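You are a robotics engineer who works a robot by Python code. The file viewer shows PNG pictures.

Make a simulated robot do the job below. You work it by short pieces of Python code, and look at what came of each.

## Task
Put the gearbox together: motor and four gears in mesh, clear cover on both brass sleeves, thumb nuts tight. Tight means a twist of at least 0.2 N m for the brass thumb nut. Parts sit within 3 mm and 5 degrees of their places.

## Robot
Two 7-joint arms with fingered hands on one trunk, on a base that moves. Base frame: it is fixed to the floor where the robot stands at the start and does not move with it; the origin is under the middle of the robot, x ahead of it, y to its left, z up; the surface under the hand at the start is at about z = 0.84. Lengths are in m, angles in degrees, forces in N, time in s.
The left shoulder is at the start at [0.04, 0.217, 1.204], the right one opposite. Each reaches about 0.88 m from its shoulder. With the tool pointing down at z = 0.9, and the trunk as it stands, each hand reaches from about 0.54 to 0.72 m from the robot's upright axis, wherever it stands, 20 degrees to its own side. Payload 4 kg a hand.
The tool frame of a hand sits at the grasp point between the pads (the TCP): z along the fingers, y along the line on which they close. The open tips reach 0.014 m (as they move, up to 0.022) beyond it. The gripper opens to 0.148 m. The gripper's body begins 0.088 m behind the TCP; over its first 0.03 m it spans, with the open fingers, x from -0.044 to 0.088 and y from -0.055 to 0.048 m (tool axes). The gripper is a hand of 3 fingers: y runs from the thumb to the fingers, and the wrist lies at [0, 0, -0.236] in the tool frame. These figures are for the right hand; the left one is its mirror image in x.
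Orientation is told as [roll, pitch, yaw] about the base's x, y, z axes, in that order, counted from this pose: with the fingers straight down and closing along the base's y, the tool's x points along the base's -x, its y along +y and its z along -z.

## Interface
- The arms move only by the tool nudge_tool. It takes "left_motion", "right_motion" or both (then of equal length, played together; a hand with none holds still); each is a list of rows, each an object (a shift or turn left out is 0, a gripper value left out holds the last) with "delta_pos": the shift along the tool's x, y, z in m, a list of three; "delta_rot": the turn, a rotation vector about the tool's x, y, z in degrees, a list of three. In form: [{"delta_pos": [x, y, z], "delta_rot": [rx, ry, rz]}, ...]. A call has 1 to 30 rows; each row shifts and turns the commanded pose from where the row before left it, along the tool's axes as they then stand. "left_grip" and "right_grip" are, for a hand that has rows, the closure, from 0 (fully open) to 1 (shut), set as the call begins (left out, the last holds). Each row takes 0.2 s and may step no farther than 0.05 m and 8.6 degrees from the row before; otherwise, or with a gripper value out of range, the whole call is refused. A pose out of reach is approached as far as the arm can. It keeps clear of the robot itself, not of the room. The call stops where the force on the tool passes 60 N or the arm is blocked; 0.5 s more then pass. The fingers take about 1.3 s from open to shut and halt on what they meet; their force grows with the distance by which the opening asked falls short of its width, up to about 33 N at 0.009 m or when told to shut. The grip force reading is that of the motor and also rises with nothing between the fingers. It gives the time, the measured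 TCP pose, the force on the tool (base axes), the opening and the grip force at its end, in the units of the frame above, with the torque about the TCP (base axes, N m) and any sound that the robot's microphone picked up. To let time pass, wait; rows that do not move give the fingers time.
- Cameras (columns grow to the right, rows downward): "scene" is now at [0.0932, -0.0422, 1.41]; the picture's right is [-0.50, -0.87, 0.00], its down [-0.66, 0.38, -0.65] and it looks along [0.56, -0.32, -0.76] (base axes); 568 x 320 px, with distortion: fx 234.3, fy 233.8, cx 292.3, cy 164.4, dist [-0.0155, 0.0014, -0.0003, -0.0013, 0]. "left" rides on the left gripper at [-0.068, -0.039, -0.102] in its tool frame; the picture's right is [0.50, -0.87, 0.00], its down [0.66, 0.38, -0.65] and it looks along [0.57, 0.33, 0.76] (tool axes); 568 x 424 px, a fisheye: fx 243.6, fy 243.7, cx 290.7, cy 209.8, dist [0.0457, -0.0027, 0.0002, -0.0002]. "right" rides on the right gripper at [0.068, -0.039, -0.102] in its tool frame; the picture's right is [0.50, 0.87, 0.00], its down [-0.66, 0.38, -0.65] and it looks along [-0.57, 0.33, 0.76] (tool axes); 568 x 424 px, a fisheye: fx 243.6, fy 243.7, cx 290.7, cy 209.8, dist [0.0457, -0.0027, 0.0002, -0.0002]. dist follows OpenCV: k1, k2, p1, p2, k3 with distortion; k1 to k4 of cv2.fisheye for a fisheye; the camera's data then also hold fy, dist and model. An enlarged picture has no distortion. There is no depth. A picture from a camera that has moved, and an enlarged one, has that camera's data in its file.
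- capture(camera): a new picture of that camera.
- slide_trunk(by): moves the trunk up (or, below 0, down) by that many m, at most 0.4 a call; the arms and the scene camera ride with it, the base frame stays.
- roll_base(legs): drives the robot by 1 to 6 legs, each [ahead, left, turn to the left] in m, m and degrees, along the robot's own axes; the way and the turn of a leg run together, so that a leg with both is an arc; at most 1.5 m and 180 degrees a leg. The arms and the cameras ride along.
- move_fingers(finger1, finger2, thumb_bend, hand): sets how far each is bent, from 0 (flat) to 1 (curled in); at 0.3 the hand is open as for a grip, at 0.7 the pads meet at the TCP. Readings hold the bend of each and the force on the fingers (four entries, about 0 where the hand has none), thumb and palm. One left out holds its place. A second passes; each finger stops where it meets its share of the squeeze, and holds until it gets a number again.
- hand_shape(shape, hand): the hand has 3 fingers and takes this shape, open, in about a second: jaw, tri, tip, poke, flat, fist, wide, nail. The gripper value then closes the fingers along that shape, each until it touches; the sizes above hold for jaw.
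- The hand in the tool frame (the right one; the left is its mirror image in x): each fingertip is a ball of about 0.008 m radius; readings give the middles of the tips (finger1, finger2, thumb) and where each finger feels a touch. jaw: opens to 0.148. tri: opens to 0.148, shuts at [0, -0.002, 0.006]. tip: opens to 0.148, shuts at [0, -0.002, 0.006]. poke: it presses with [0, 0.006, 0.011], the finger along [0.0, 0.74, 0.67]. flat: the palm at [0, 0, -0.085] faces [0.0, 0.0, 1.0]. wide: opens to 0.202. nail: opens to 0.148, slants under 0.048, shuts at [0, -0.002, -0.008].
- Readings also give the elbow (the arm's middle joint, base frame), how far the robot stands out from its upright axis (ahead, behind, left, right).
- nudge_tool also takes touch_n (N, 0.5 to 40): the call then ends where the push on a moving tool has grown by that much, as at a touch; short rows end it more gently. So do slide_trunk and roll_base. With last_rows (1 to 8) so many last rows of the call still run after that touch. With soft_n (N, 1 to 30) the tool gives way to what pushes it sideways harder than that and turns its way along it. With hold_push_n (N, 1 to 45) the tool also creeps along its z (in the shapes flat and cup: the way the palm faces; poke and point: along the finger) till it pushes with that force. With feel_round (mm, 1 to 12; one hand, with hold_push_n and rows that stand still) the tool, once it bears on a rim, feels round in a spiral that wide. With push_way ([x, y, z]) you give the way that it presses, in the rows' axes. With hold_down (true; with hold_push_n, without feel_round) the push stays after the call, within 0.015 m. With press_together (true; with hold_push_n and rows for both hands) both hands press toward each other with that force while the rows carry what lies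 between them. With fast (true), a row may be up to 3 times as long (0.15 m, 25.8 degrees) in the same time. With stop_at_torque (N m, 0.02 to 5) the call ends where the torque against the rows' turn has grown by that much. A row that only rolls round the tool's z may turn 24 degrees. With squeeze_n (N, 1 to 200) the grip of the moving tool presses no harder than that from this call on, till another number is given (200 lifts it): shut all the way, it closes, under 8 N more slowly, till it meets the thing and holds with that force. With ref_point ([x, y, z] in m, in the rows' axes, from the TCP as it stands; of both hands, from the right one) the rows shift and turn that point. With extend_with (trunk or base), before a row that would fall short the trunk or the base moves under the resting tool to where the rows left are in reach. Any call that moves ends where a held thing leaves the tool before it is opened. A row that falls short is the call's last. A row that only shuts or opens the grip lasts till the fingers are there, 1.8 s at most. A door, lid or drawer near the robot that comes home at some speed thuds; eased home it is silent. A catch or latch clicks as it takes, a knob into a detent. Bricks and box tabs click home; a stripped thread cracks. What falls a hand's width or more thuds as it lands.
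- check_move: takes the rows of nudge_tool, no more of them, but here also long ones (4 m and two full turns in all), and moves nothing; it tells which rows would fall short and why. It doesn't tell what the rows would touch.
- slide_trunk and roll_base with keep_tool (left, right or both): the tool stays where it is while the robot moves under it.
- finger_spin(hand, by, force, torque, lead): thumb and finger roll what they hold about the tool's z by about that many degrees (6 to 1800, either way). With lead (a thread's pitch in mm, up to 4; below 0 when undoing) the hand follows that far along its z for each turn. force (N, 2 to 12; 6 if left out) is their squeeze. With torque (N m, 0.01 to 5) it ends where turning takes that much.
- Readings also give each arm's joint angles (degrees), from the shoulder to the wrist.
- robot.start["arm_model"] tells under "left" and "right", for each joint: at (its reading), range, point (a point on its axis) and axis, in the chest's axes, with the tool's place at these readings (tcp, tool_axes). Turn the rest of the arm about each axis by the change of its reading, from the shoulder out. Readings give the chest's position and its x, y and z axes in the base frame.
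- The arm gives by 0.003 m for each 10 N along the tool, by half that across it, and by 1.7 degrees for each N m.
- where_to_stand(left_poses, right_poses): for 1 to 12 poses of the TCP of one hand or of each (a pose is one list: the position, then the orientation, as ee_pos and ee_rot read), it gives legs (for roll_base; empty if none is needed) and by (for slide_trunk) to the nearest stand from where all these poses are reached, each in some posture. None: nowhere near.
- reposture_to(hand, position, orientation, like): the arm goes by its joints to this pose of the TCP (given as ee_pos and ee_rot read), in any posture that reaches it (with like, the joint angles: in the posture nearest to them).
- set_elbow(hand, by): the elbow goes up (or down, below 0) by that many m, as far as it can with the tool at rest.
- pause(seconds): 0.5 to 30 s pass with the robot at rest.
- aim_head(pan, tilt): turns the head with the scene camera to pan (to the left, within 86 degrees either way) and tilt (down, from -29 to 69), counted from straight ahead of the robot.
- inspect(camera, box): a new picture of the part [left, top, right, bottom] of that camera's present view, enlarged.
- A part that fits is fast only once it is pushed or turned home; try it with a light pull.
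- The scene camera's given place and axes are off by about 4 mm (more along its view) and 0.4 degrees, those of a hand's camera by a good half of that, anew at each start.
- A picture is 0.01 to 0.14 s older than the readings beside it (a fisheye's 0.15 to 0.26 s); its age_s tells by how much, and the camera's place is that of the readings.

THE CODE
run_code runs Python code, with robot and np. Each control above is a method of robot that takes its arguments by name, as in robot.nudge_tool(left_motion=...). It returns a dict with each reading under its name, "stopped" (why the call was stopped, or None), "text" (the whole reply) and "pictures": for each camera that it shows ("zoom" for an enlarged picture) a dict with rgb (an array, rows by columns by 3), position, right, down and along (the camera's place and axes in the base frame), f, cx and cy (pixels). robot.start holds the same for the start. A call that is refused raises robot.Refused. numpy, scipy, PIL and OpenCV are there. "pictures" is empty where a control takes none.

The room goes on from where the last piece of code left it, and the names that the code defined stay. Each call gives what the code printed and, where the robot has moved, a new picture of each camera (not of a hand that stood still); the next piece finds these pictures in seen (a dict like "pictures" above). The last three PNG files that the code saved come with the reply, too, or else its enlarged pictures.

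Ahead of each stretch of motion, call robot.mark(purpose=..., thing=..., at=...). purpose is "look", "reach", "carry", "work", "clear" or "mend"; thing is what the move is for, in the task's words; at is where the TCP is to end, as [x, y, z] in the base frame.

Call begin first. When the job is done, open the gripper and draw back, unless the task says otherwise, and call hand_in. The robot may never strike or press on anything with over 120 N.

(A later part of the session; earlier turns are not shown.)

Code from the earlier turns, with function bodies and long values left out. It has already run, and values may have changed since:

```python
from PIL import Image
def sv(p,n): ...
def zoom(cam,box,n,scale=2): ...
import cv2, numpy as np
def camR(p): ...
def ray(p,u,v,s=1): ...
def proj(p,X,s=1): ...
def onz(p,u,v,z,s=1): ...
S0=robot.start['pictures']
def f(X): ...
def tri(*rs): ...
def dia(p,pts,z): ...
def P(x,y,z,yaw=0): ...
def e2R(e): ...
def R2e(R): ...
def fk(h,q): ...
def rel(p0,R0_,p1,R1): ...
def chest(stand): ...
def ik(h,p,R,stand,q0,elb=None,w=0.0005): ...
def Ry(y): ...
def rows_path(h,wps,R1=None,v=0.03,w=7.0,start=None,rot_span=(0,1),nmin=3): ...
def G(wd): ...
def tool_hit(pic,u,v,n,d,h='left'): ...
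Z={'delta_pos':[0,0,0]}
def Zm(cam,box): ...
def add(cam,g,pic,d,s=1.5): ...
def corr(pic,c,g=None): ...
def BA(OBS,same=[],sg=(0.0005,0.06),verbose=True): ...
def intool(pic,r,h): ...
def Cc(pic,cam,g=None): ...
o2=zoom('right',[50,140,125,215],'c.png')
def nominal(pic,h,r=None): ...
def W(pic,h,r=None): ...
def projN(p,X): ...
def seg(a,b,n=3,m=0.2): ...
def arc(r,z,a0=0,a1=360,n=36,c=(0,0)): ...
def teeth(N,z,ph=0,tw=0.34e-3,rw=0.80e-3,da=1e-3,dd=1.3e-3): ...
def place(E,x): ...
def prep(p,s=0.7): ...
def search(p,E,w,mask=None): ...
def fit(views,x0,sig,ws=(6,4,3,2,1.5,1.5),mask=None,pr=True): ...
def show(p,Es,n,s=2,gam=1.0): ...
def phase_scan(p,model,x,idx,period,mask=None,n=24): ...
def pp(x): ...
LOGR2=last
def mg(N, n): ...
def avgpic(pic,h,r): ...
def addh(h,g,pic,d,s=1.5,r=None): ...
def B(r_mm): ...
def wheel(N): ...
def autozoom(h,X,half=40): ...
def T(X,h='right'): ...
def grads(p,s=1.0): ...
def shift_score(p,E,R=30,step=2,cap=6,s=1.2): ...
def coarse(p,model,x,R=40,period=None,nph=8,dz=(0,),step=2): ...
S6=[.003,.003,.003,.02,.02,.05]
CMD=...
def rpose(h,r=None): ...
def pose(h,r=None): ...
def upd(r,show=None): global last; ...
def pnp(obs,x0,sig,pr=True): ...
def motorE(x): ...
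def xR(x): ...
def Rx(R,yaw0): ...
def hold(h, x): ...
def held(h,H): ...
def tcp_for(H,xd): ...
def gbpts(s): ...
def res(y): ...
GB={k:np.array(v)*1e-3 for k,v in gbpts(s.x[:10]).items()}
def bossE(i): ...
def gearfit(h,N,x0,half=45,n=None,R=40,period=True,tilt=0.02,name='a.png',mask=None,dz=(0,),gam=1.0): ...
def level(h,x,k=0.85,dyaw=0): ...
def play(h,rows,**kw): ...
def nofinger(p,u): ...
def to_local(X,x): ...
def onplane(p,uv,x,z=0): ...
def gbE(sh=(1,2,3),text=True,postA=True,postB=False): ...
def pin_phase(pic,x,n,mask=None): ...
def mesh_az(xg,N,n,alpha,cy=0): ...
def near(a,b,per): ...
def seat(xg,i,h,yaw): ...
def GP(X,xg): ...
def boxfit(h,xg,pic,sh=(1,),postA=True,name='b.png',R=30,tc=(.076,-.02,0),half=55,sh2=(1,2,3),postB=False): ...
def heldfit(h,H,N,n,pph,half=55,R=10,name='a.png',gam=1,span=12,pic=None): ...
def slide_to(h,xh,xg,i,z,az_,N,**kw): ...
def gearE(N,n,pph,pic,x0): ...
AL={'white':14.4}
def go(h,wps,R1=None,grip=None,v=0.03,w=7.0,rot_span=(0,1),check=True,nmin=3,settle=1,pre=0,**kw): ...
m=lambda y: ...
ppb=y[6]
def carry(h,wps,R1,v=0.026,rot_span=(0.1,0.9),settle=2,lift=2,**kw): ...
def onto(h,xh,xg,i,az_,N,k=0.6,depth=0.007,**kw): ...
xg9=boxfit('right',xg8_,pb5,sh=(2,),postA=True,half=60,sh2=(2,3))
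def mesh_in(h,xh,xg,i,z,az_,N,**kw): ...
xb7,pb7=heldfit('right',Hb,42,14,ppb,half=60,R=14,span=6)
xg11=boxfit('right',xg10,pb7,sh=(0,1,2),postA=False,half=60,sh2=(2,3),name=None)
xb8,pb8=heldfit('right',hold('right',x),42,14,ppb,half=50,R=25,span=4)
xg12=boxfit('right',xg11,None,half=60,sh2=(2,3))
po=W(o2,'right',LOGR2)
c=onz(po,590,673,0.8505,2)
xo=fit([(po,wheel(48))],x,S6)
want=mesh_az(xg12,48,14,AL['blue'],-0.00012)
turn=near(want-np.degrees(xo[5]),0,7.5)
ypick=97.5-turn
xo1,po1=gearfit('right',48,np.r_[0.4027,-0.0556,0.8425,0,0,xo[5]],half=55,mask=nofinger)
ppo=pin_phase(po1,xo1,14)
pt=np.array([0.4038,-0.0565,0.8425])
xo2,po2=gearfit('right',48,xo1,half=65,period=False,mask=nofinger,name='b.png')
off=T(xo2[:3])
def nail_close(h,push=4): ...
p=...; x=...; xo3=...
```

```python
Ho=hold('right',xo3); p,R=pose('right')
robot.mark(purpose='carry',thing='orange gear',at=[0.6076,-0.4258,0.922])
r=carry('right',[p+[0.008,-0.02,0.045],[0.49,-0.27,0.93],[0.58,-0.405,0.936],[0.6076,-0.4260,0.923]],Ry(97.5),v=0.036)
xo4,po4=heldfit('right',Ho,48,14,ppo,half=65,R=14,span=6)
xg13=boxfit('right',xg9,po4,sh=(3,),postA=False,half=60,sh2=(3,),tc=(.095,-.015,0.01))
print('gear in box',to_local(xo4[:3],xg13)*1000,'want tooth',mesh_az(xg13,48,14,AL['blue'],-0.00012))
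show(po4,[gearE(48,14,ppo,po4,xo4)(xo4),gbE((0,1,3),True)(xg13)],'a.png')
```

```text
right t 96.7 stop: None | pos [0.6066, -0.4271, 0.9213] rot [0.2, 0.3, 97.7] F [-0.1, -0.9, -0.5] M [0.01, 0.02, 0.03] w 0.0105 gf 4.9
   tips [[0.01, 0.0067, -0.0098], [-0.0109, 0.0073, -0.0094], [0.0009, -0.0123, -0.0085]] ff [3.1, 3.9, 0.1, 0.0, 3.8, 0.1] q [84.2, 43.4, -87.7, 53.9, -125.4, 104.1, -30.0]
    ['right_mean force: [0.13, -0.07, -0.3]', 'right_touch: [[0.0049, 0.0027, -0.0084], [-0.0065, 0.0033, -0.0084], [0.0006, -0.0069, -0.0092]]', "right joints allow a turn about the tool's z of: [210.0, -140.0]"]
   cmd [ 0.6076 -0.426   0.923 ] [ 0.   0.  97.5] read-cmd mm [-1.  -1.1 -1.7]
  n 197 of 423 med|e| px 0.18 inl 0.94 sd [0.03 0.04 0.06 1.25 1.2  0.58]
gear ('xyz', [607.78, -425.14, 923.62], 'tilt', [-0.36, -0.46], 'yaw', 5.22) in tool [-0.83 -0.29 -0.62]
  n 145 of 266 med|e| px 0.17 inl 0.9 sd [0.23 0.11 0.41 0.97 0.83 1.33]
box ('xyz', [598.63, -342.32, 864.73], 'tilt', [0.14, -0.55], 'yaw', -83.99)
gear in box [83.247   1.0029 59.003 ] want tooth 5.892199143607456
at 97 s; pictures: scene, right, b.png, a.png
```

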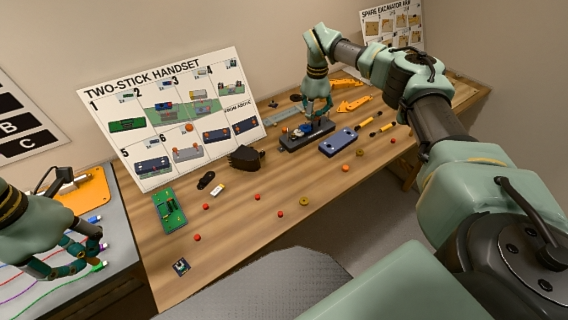

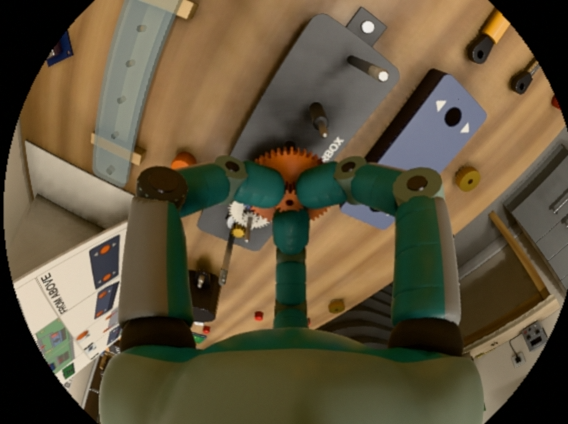

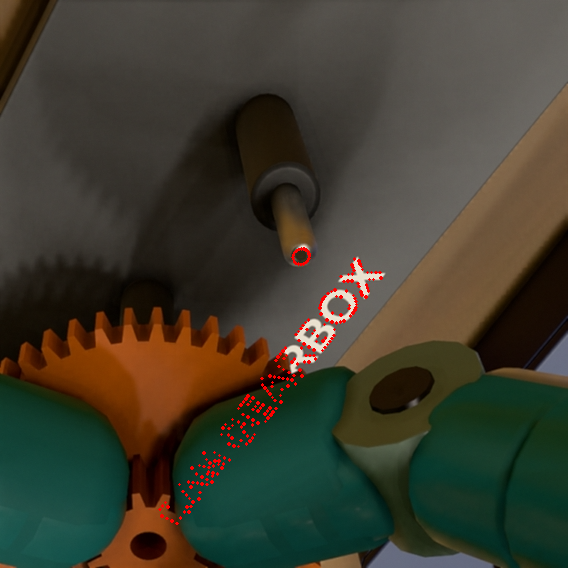

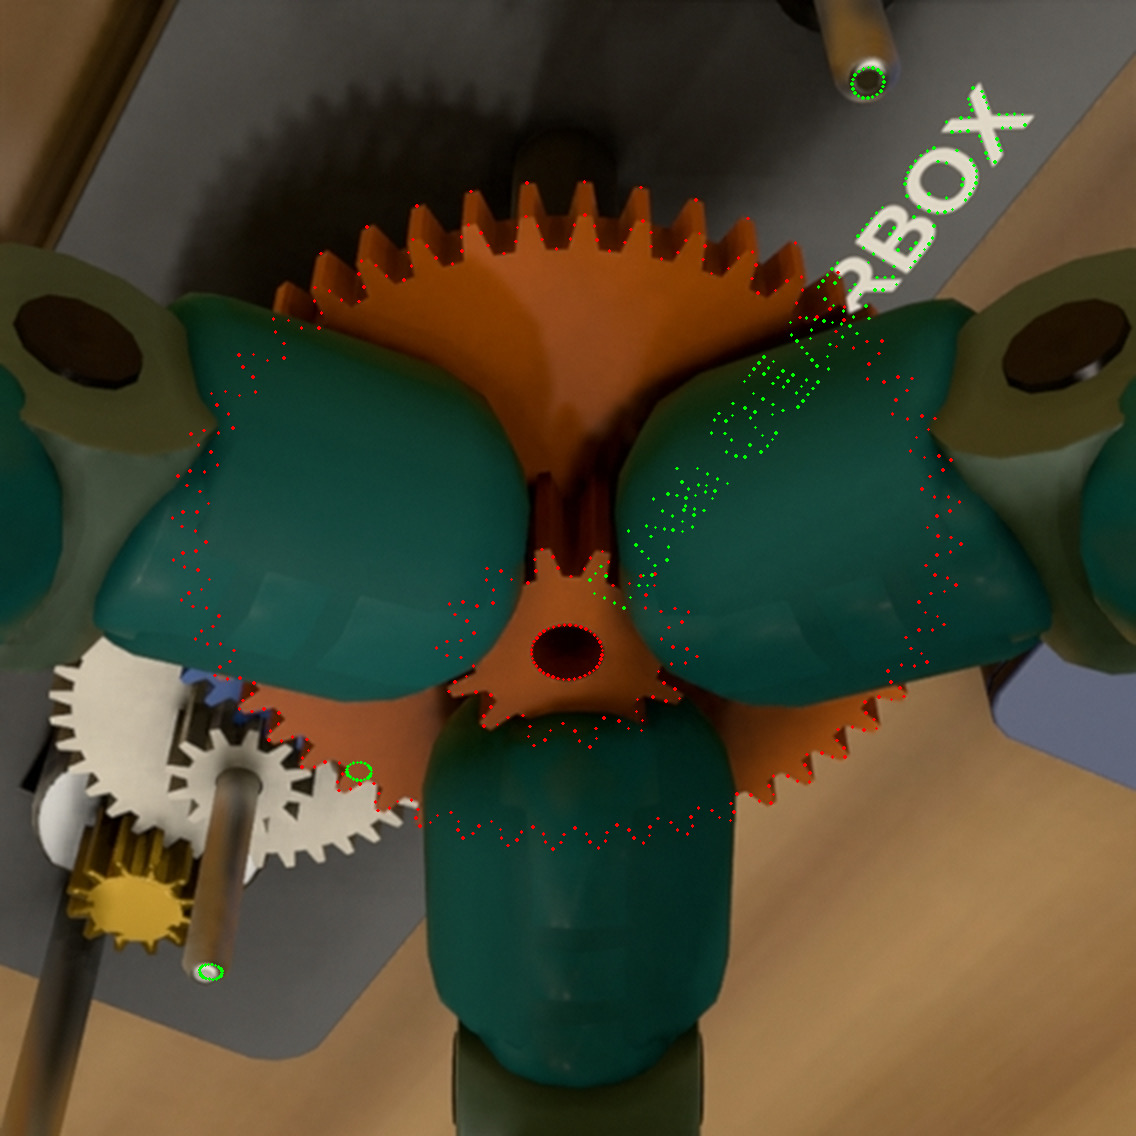

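```python
pA=W(autozoom('right',GP(GB['At'],xg13),35),'right'); pB=W(autozoom('right',GP([.156,0,GB['At'][2]],xg13),50),'right'); pT=W(autozoom('right',GP([.11,-.015,0.02],xg13),40),'right')
x=fit([(pT,gbE((3,),True,False)),(po4,gbE((0,),False,False)),(pA,gbE((),False,True))],xg13,[.003,.003,.003,.003,.003,.005],mask=nofinger); print(pp(x)); xg13=x
mB=lambda y: place(arc(y[9],y[8],n=30,c=(y[6],y[7])),y)
y=coarse(pB,mB,np.r_[xg13,.156,0,GB['At'][2],.002],12,step=1); dB=y[:3]-xg13[:3]; print('B shift',dB*1000)
y=fit([(pB,mB)],np.r_[xg13,np.r_[.156,0]+(xR(xg13).T@dB)[:2],GB['At'][2],.002],[0]*6+[.001,.001,0,.0002]); print(y[6:]*1000)
show(pB,[mB(y)],'b.png'); show(pA,gbE((),False,True)(xg13),'c.png',1)
print('gear in box',to_local(xo4[:3],xg13)*1000,'want tooth',mesh_az(xg13,48,14,AL['blue'],-0.00012))
```

```text
n 163 of 290 med|e| px 0.23 inl 0.87 sd [0.03 0.02 0.03 0.51 0.34 0.33]
('xyz', [599.33, -342.58, 865.52], 'tilt', [0.11, -0.51], 'yaw', -84.2, 'rest', [])
B shift [ 0.5407 -0.2231 -0.1854]
  n 30 of 30 med|e| px 0.09 inl 1.0 sd [0.   0.   0.   0.   0.   0.   0.01 0.01 0.   0.01]
[156.1303   0.4404  59.3586   2.0028]
gear in box [82.9351  0.5893 58.1836] want tooth 5.678244247853357
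at 97 s; pictures: b.png, c.png
```

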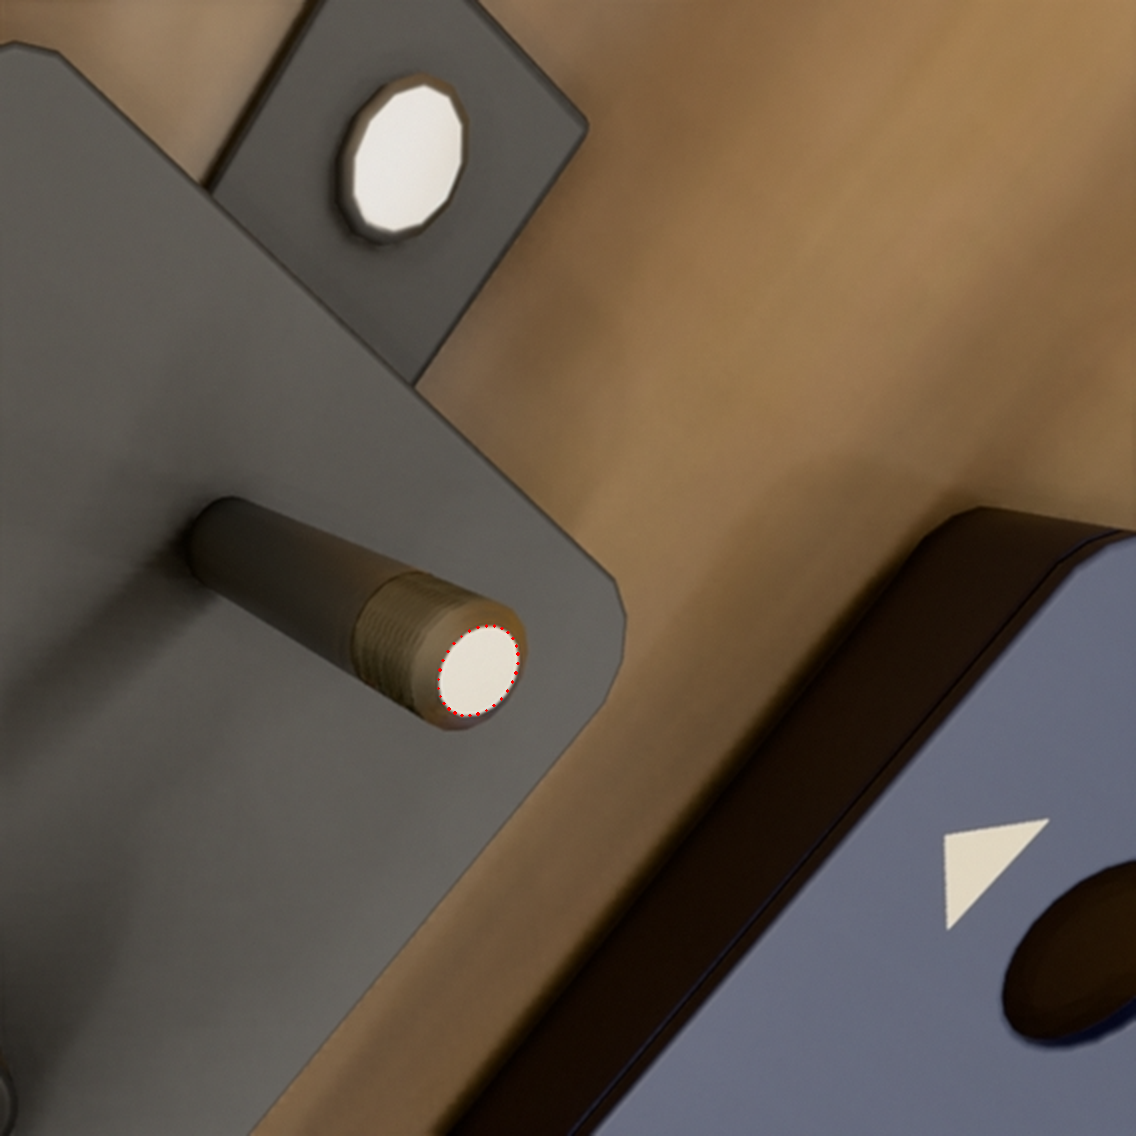

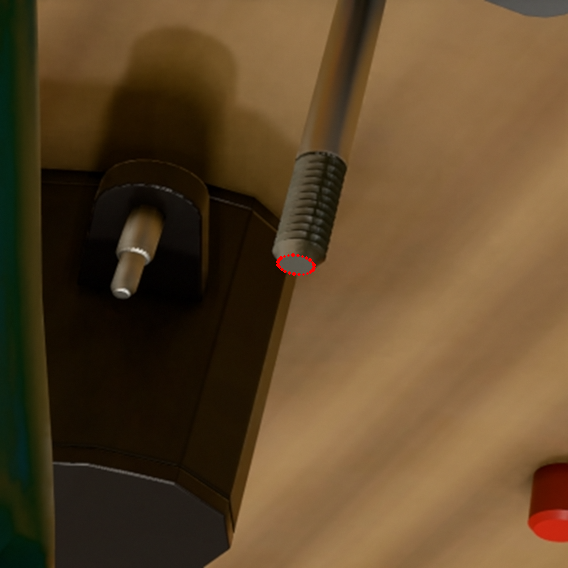

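```python
def box4(h,xg,pic=None,sh=(0,),text=True,tc=(.11,-.015,0.02),shT=(3,),A=True,Bp=True):
    V=[]
    if Bp:
        pB=W(autozoom(h,GP([.156,0,GB['At'][2]],xg),45),h); mB=gbE((),False,False,True); xg=coarse(pB,mB,xg,40); V.append((pB,mB))
    if text:
        pT=W(autozoom(h,GP(tc,xg),40),h); mT=gbE(shT,True,False); V.append((pT,mT))
        if not Bp: xg=coarse(pT,mT,xg,30)
    if A: V.append((W(autozoom(h,GP(GB['At'],xg),35),h),gbE((),False,True)))
    if pic is not None and len(sh): V.append((pic,gbE(sh,False,False)))
    x=fit(V,xg,[.003,.003,.003,.003,.003,.005],ws=(12,9,6,4,3,2,1.5),mask=nofinger); print('box',pp(x)[:6])
    ims=[]
    for p_,m_ in V: show(p_,m_(x),'t.png',1); ims.append(Image.open('t.png').copy())
    im=Image.new('RGB',(1136,568*((len(ims)+1)//2)))
    for i,a in enumerate(ims): im.paste(a,(568*(i%2),568*(i//2)))
    import os; os.remove('t.png'); im.save('b.png'); return x
xg13=box4('right',xg13,po4)
print('gear in box',to_local(xo4[:3],xg13)*1000); want=mesh_az(xg13,48,14,AL['blue'],-0.00012)
Ho=hold('right',xo4)
robot.mark(purpose='carry',thing='orange gear',at=[0.607,-0.425,0.909])
r=onto('right',xo4,xg13,2,want,48)
xo5,po5=heldfit('right',Ho,48,14,ppo,half=65,R=14,span=6)
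xg14=box4('right',xg13,po5)
print('gear in box',to_local(xo5[:3],xg14)*1000,'want tooth',mesh_az(xg14,48,14,AL['blue'],-0.00012))
```

```text
n 185 of 314 med|e| px 0.29 inl 0.81 sd [0.03 0.02 0.03 0.4  0.33 0.23]
box ('xyz', [599.14, -342.59, 865.51], 'tilt', [0.05, -0.26], 'yaw', -84.05)
gear in box [82.9798  0.31   58.1362]
[-0.0004  0.001  -0.0049] [ 0.1378 -0.2528 98.1068]
right t 99.1 stop: None | pos [0.6065, -0.4259, 0.9083] rot [0.1, -0.1, 98.2] F [0.8, -0.6, 0.7] M [-0.02, 0.02, 0.02] w 0.0104 gf 5.3
   tips [[0.01, 0.0067, -0.0098], [-0.0109, 0.0073, -0.0094], [0.0009, -0.0123, -0.0085]] ff [3.7, 3.5, 0.0, 0.1, 4.2, 0.0] q [82.6, 43.3, -87.1, 53.5, -124.9, 102.4, -29.9]
    ['right_touch: [[0.0062, 0.0027, -0.0081], [-0.0059, 0.0031, -0.0092], [-0.0003, -0.0072, -0.0076]]', "right joints allow a turn about the tool's z of: [220.0, -140.0]"]
   cmd [ 0.6073 -0.425   0.9091] [ 0.14 -0.25 98.11] read-cmd mm [-0.8 -0.9 -0.8]
  n 199 of 423 med|e| px 0.15 inl 0.95 sd [0.03 0.04 0.06 1.11 1.13 0.53]
gear ('xyz', [607.54, -424.44, 909.59], 'tilt', [-1.09, -0.87], 'yaw', 5.8) in tool [-0.55 -0.36 -0.53]
  n 157 of 314 med|e| px 0.23 inl 0.9 sd [0.02 0.02 0.02 0.37 0.24 0.23]
box ('xyz', [599.05, -343.16, 864.51], 'tilt', [0.19, -0.0], 'yaw', -83.97)
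gear in box [81.5766 -0.0817 45.3565] want tooth 5.9124528171586945
at 99 s; pictures: scene, right, a.png, b.png
```

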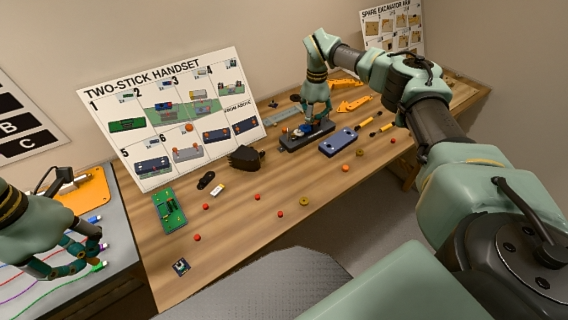

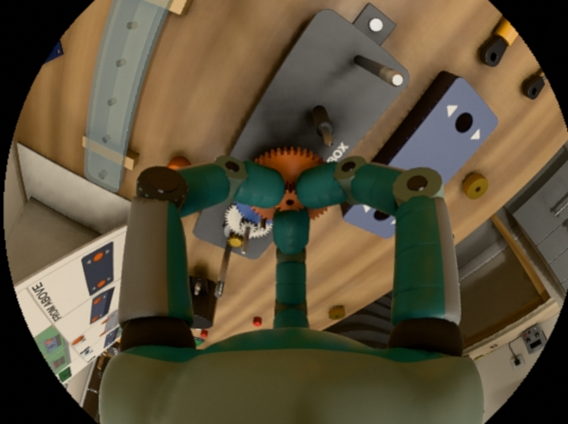

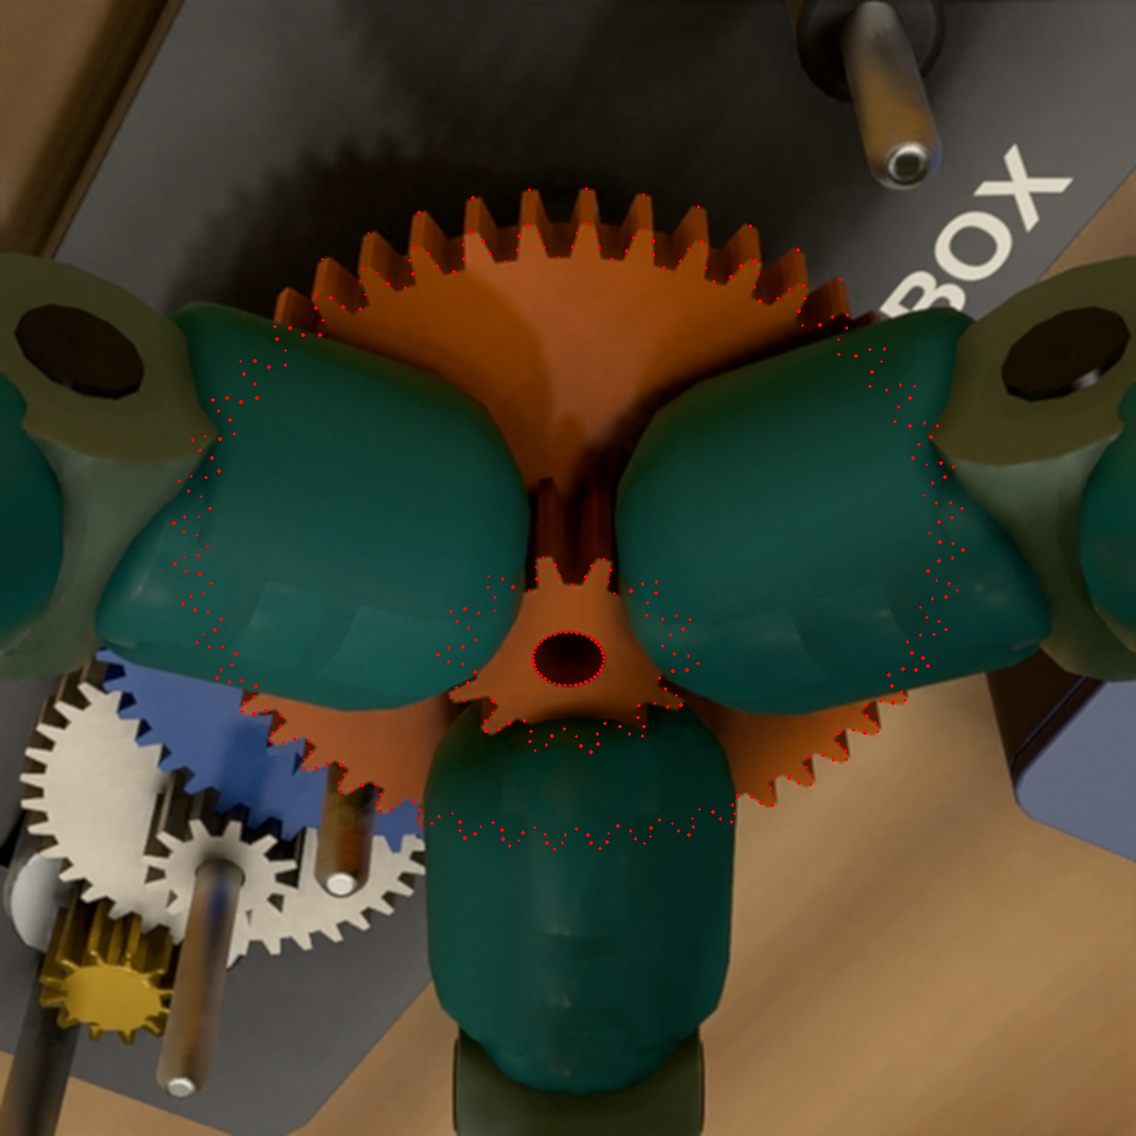

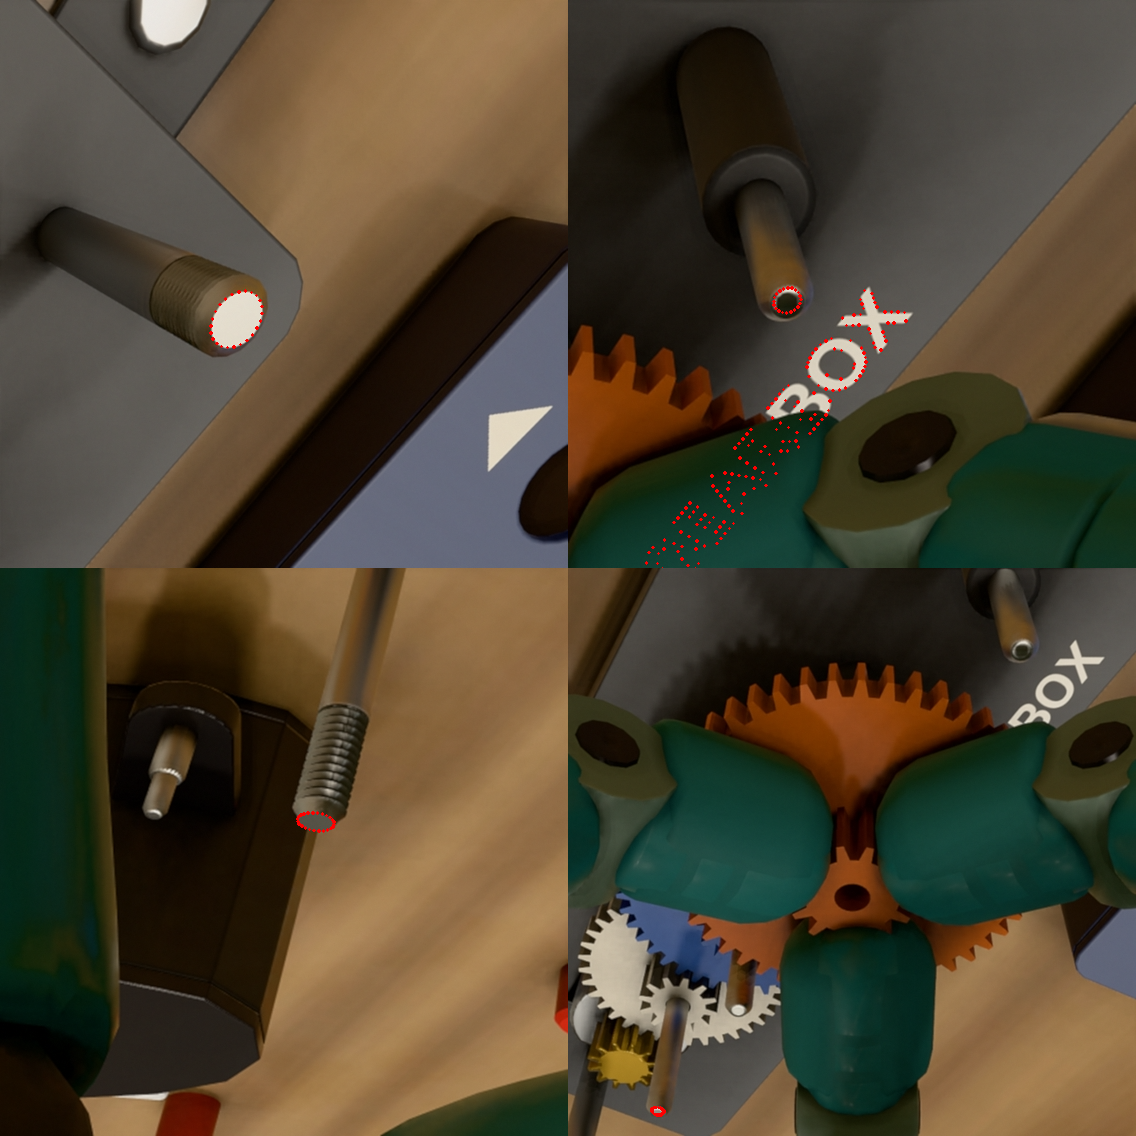

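```python
Ho=hold('right',xo5)
robot.mark(purpose='carry',thing='orange gear',at=[0.6075,-0.425,0.898])
r=slide_to('right',xo5,xg14,2,0.0345,5.9,48,v=0.004,touch_n=2)
xo6,po6=heldfit('right',Ho,48,14,ppo,half=65,R=14,span=6)
xg15=box4('right',xg14,po6,sh=(1,))
print('gear in box',to_local(xo6[:3],xg15)*1000,'want tooth',mesh_az(xg15,48,14,AL['blue'],-0.00012))
```

```text
shift [  0.25  -0.56 -10.86] turn 0.1
right t 100.5 stop: None | pos [0.6069, -0.4252, 0.8965] rot [0.1, -0.2, 98.2] F [-0.5, -1.1, -0.4] M [-0.03, -0.01, 0.03] w 0.0104 gf 5.1
   tips [[0.0113, 0.0055, -0.0093], [-0.0109, 0.0073, -0.0094], [0.0009, -0.0123, -0.0085]] ff [3.8, 3.5, 0.0, 0.0, 4.3, 0.1] q [81.3, 42.9, -86.7, 52.8, -124.6, 101.0, -29.6]
    ['right_touch: [[0.0061, 0.0033, -0.0081], [-0.0064, 0.0026, -0.0085], [0.0004, -0.0064, -0.0079]]', "right joints allow a turn about the tool's z of: [210.0, -140.0]"]
   cmd [ 0.6075 -0.4256  0.8982] [ 0.14 -0.25 98.21] read-cmd mm [-0.6  0.4 -1.7]
  n 184 of 423 med|e| px 0.2 inl 0.92 sd [0.03 0.04 0.07 1.27 1.2  0.56]
gear ('xyz', [607.79, -424.95, 898.74], 'tilt', [-0.05, -0.34], 'yaw', 5.85) in tool [-0.59 -0.37 -0.54]
  n 121 of 314 med|e| px 0.3 inl 0.83 sd [0.03 0.02 0.02 0.47 0.29 0.28]
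box ('xyz', [599.12, -343.81, 865.38], 'tilt', [0.06, -0.02], 'yaw', -83.79)
gear in box [81.568  -0.1505 33.4445] want tooth 6.093955353650699
at 101 s; pictures: scene, right, a.png, b.png
```

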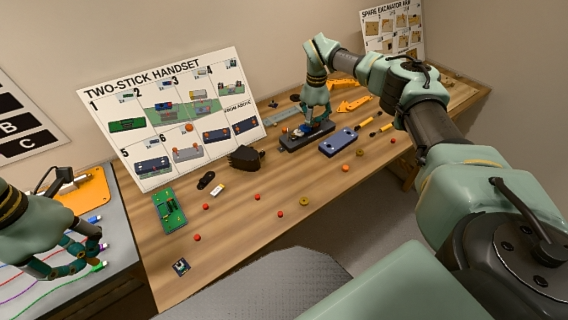

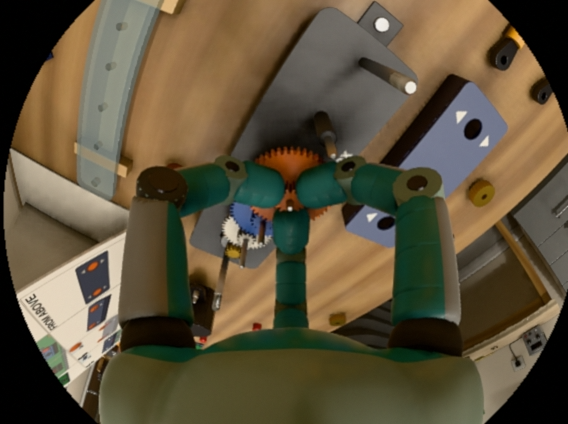

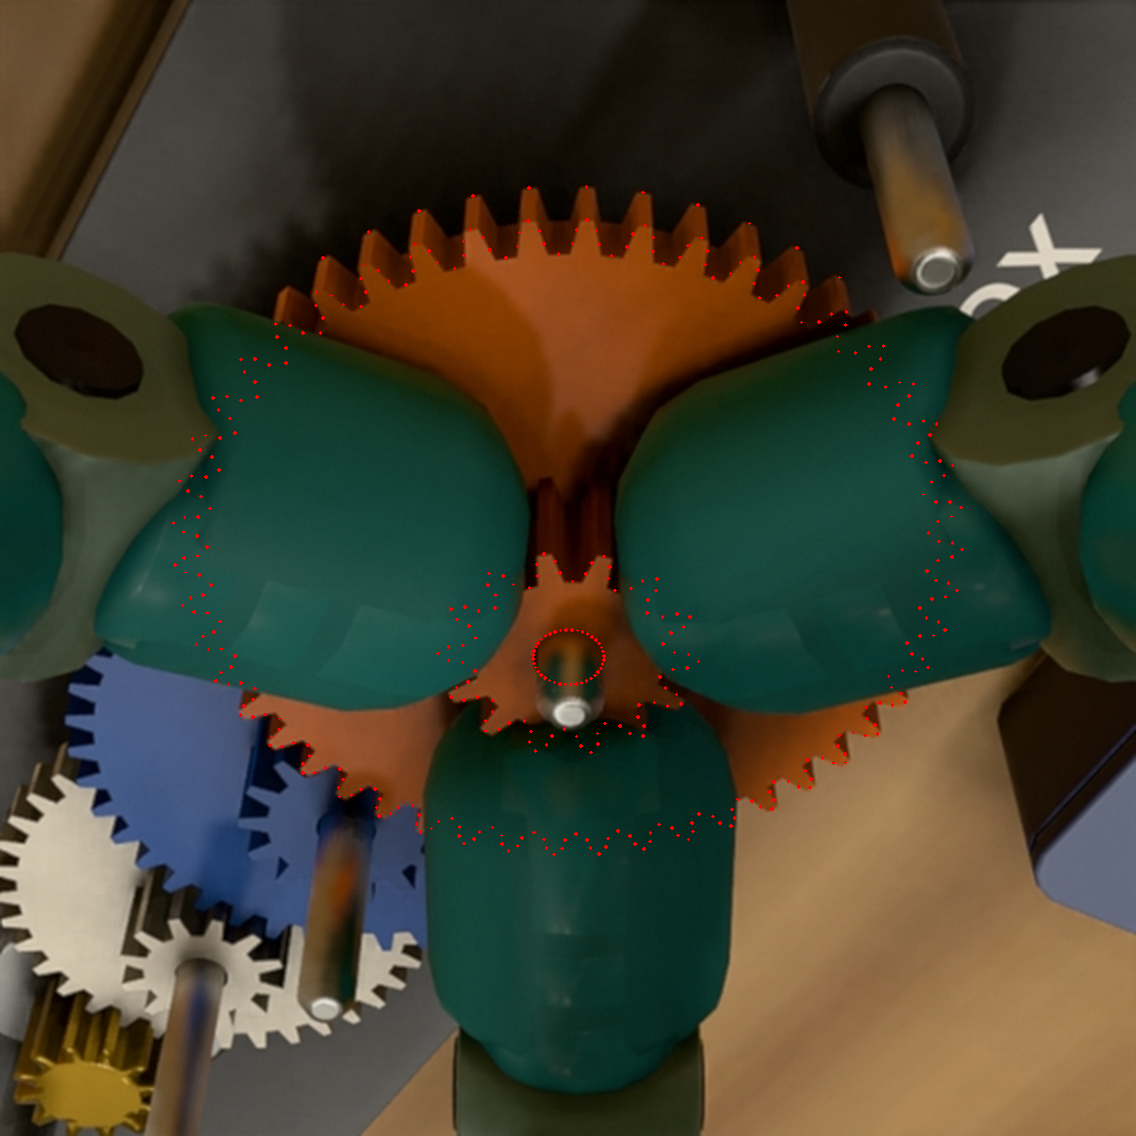

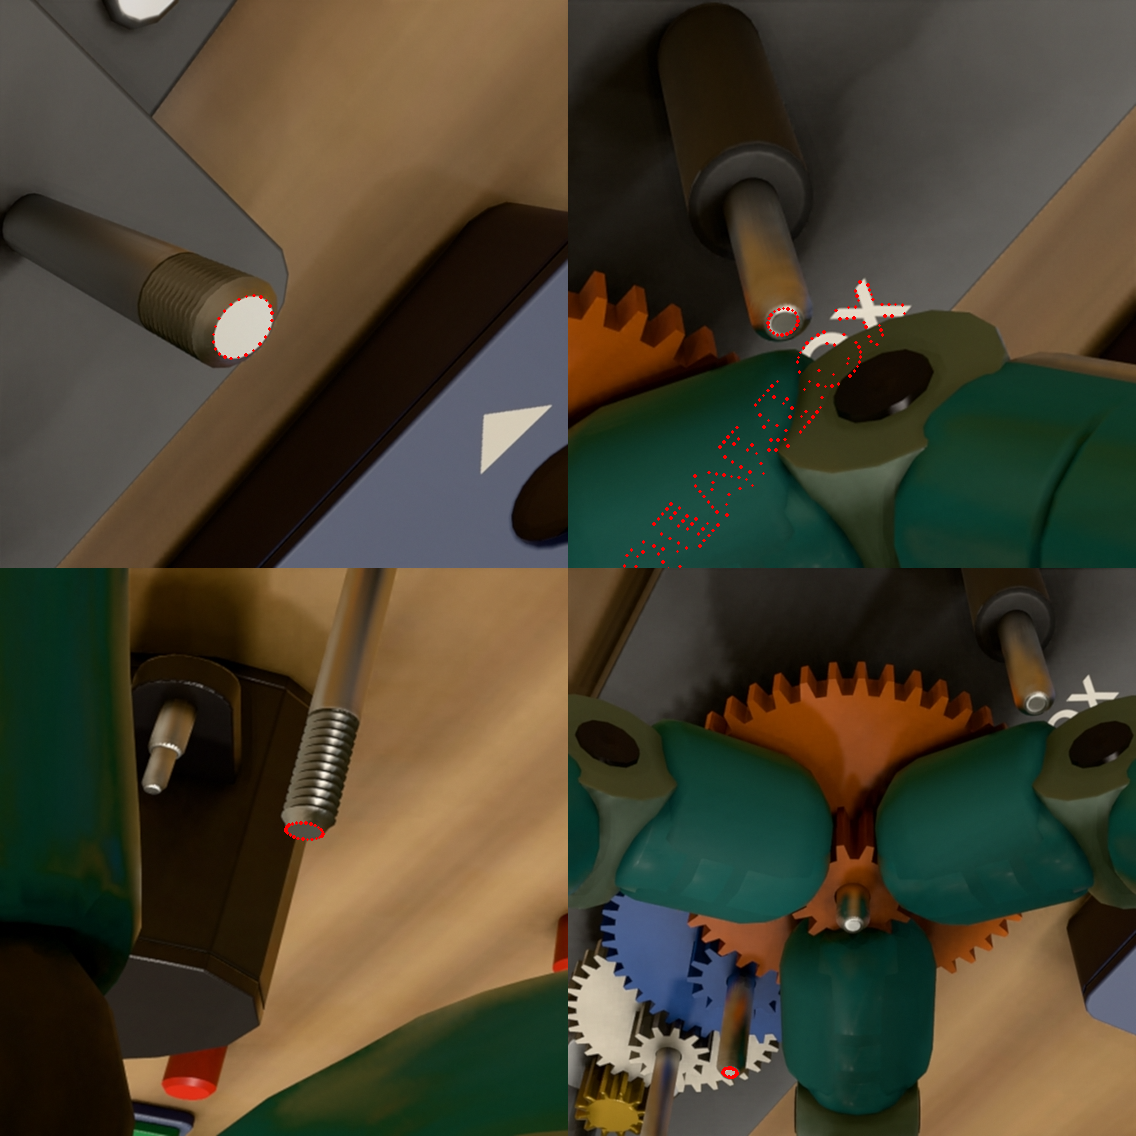

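```python
Ho=hold('right',xo6); p,R=pose('right')
robot.mark(purpose='work',thing='orange gear',at=f(p+[0,0,-0.006]))
r=go('right',[p+[0,0,-0.006]],v=0.0013,touch_n=1.5)
xo7,po7=heldfit('right',Ho,48,14,ppo,half=65,R=14,span=6)
xg16=box4('right',xg15,po7,sh=(1,2))
print('gear in box',to_local(xo7[:3],xg16)*1000,'want tooth',mesh_az(xg16,48,14,AL['blue'],-0.00012))
```

```text
right t 102.4 stop: None | pos [0.6068, -0.4257, 0.8919] rot [0.1, -0.1, 98.2] F [0.2, 0.1, 0.7] M [0.01, 0.01, 0.02] w 0.0105 gf 5.4
   tips [[0.0113, 0.0055, -0.0093], [-0.0109, 0.0064, -0.0087], [0.0009, -0.0123, -0.0085]] ff [3.0, 4.1, 0.1, 0.0, 4.2, 0.0] q [80.7, 42.8, -86.6, 52.4, -124.5, 100.3, -29.5]
    ['right_touch: [[0.0055, 0.0032, -0.0073], [-0.0059, 0.0031, -0.0089], [-0.0003, -0.0064, -0.0077]]', "right joints allow a turn about the tool's z of: [210.0, -140.0]"]
   cmd [ 0.6075 -0.4256  0.8922] [ 0.14 -0.25 98.21] read-cmd mm [-0.7 -0.1 -0.3]
  n 194 of 423 med|e| px 0.22 inl 0.94 sd [0.03 0.04 0.06 1.24 1.26 0.58]
gear ('xyz', [607.68, -425.05, 892.68], 'tilt', [0.72, -0.31], 'yaw', 5.15) in tool [-0.51 -0.24 -0.47]
  n 111 of 334 med|e| px 0.26 inl 0.78 sd [0.04 0.02 0.01 0.3  0.6  0.24]
box ('xyz', [599.06, -343.92, 864.78], 'tilt', [0.09, -0.14], 'yaw', -83.8)
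gear in box [81.5532 -0.1215 27.998 ] want tooth 6.075828740995831
at 102 s; pictures: scene, right, a.png, b.png
```

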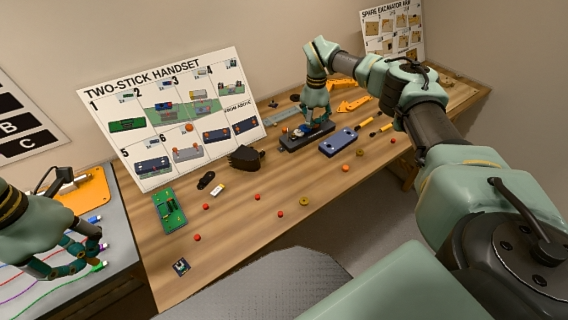

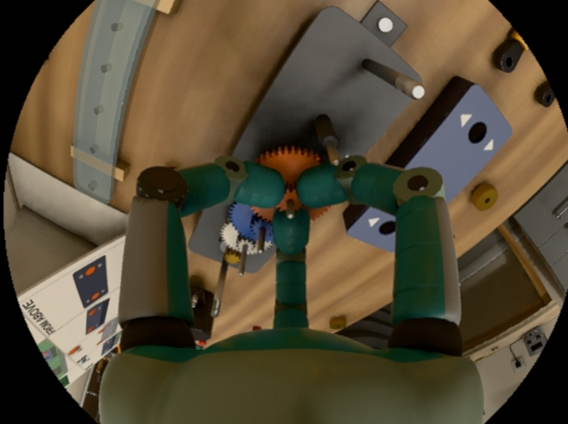

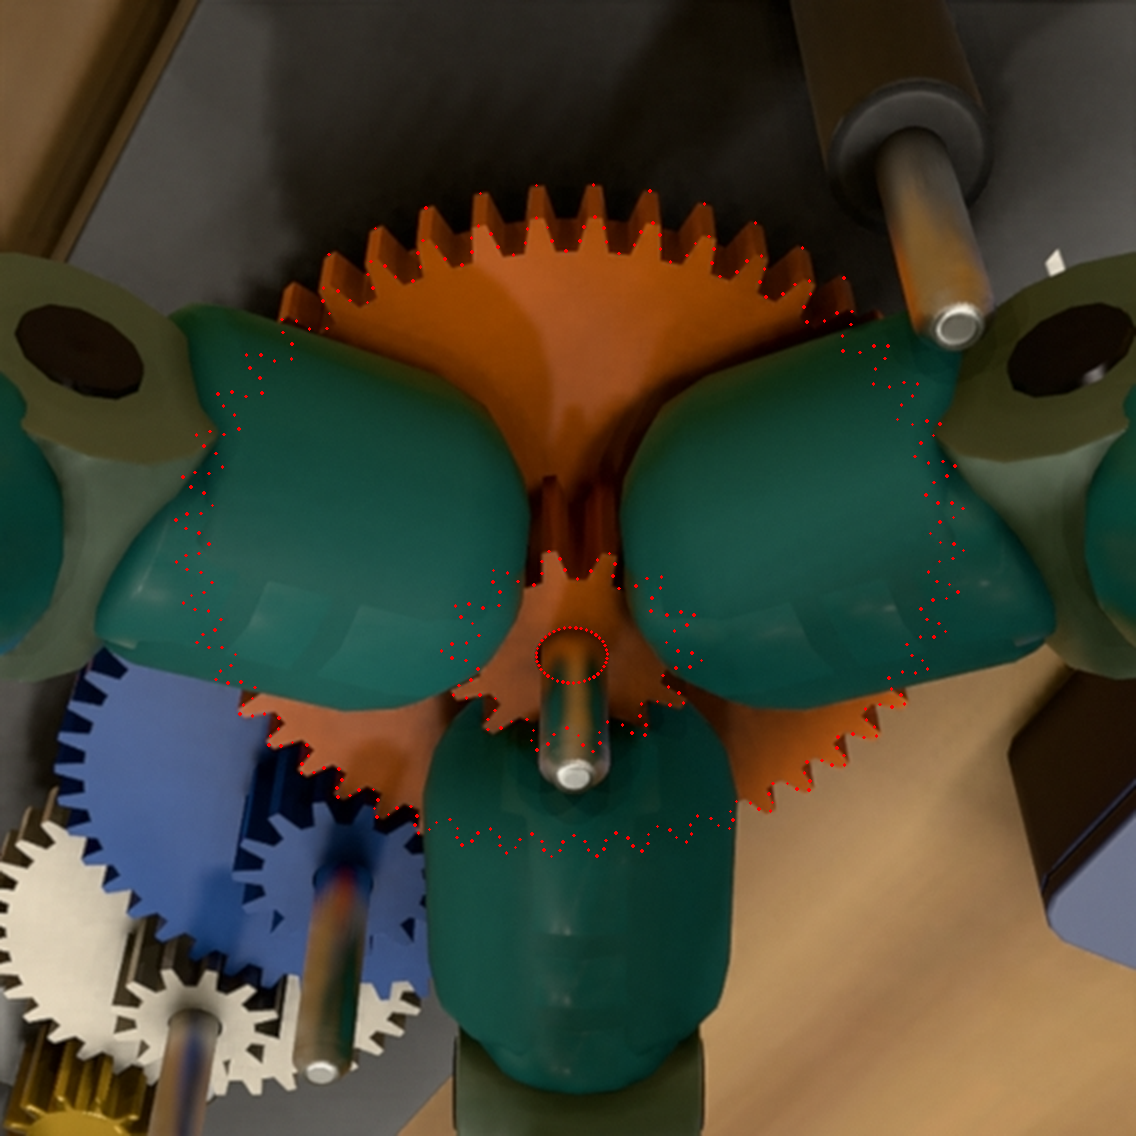

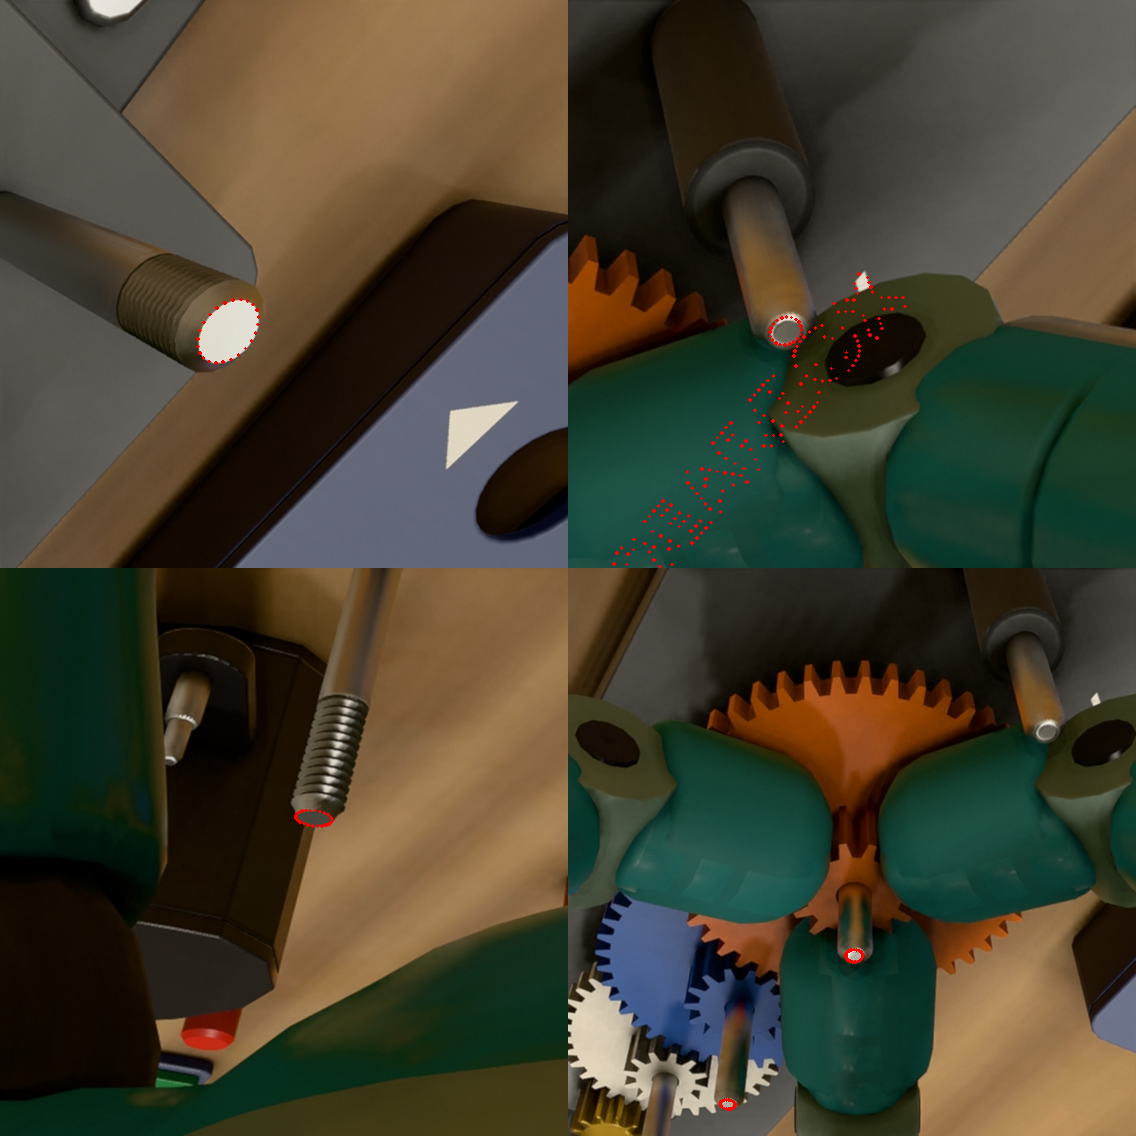

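```python
p,R=pose('right')
robot.mark(purpose='clear',thing='orange gear',at=f(p+[0,0,0.075]))
r=go('right',[p+[0,0,0.075]],grip=G(0.021),v=0.018,pre=1,settle=1)
print(r['stands out'],r['right_elbow'],r['chest position'])
x=xo7.copy(); x[3:5]=0; x[2]+=0.001
xo8,po8=heldfit('right',hold('right',x),48,14,ppo,half=50,R=25,span=4)
xg17=box4('right',xg16,None)
print('gear in box',to_local(xo8[:3],xg17)*1000,'pinion tooth from row',np.degrees(xo8[5]+ppo-xg17[5])%(360/14))
# column outline from silhouettes in the start pictures
def tang(p,pts):
    out=[]
    for u,v in pts:
        o,d=ray(p,u,v); n=np.array([-d[1],d[0]]); n/=np.linalg.norm(n); s=n@o[:2]
        if s<0: n,s=-n,-s
        t=-(o[:2]@d[:2])/(d[:2]@d[:2]); out.append((round(float(np.degrees(np.arctan2(n[1],n[0])))),round(float(s),3),round(float(o[2]+t*d[2]),2)))
    return out
print(tang(S0['left'],[(268,200),(264,250),(260,320),(375,170),(400,220),(417,280)]),tang(S0['right'],[(420,10),(400,100),(470,160)]))
```

```text
right t 105.0 stop: None | pos [0.6077, -0.4259, 0.9671] rot [0.1, -0.1, 98.2] F [0.0, 0.6, -0.6] M [-0.02, -0.06, -0.01] w 0.0203 gf 0.1
   tips [[0.015, 0.0088, -0.0079], [-0.0164, 0.0086, -0.0078], [0.0, -0.0175, -0.0082]] ff [0.0, 0.1, 0.0, 0.0, 0.0, 0.0] q [89.6, 44.0, -89.8, 54.9, -125.1, 109.0, -32.3]
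    ["right joints allow a turn about the tool's z of: [220.0, -140.0]"]
   cmd [ 0.6075 -0.4256  0.9672] [ 0.14 -0.25 98.21] read-cmd mm [ 0.2 -0.3 -0.1]
[0.679, 0.276, 0.532, 0.518] [0.3245, -0.4473, 1.2064] [0.0067, -0.0014, 1.2066]
  n 397 of 423 med|e| px 0.18 inl 0.97 sd [0.02 0.02 0.07 1.14 1.14 0.38]
gear ('xyz', [607.43, -425.18, 893.0], 'tilt', [0.19, -0.04], 'yaw', 6.49) in tool [-0.09 -0.16 74.2 ]
  n 156 of 294 med|e| px 0.18 inl 0.92 sd [0.02 0.02 0.03 0.61 0.33 0.23]
box ('xyz', [598.75, -343.73, 865.48], 'tilt', [0.2, 0.05], 'yaw', -83.81)
gear in box [81.81   -0.1637 27.8202] pinion tooth from row 17.422489810216668
[(52, 0.217, 0.62), (52, 0.213, 0.82), (53, 0.208, 1.01), (-85, 0.17, 0.54), (-85, 0.172, 0.78), (-87, 0.155, 0.96)] [(-134, 0.13, 0.34), (2, 0.252, 0.46), (2, 0.252, 0.9)]
at 105 s; pictures: scene, right, a.png, b.png
```

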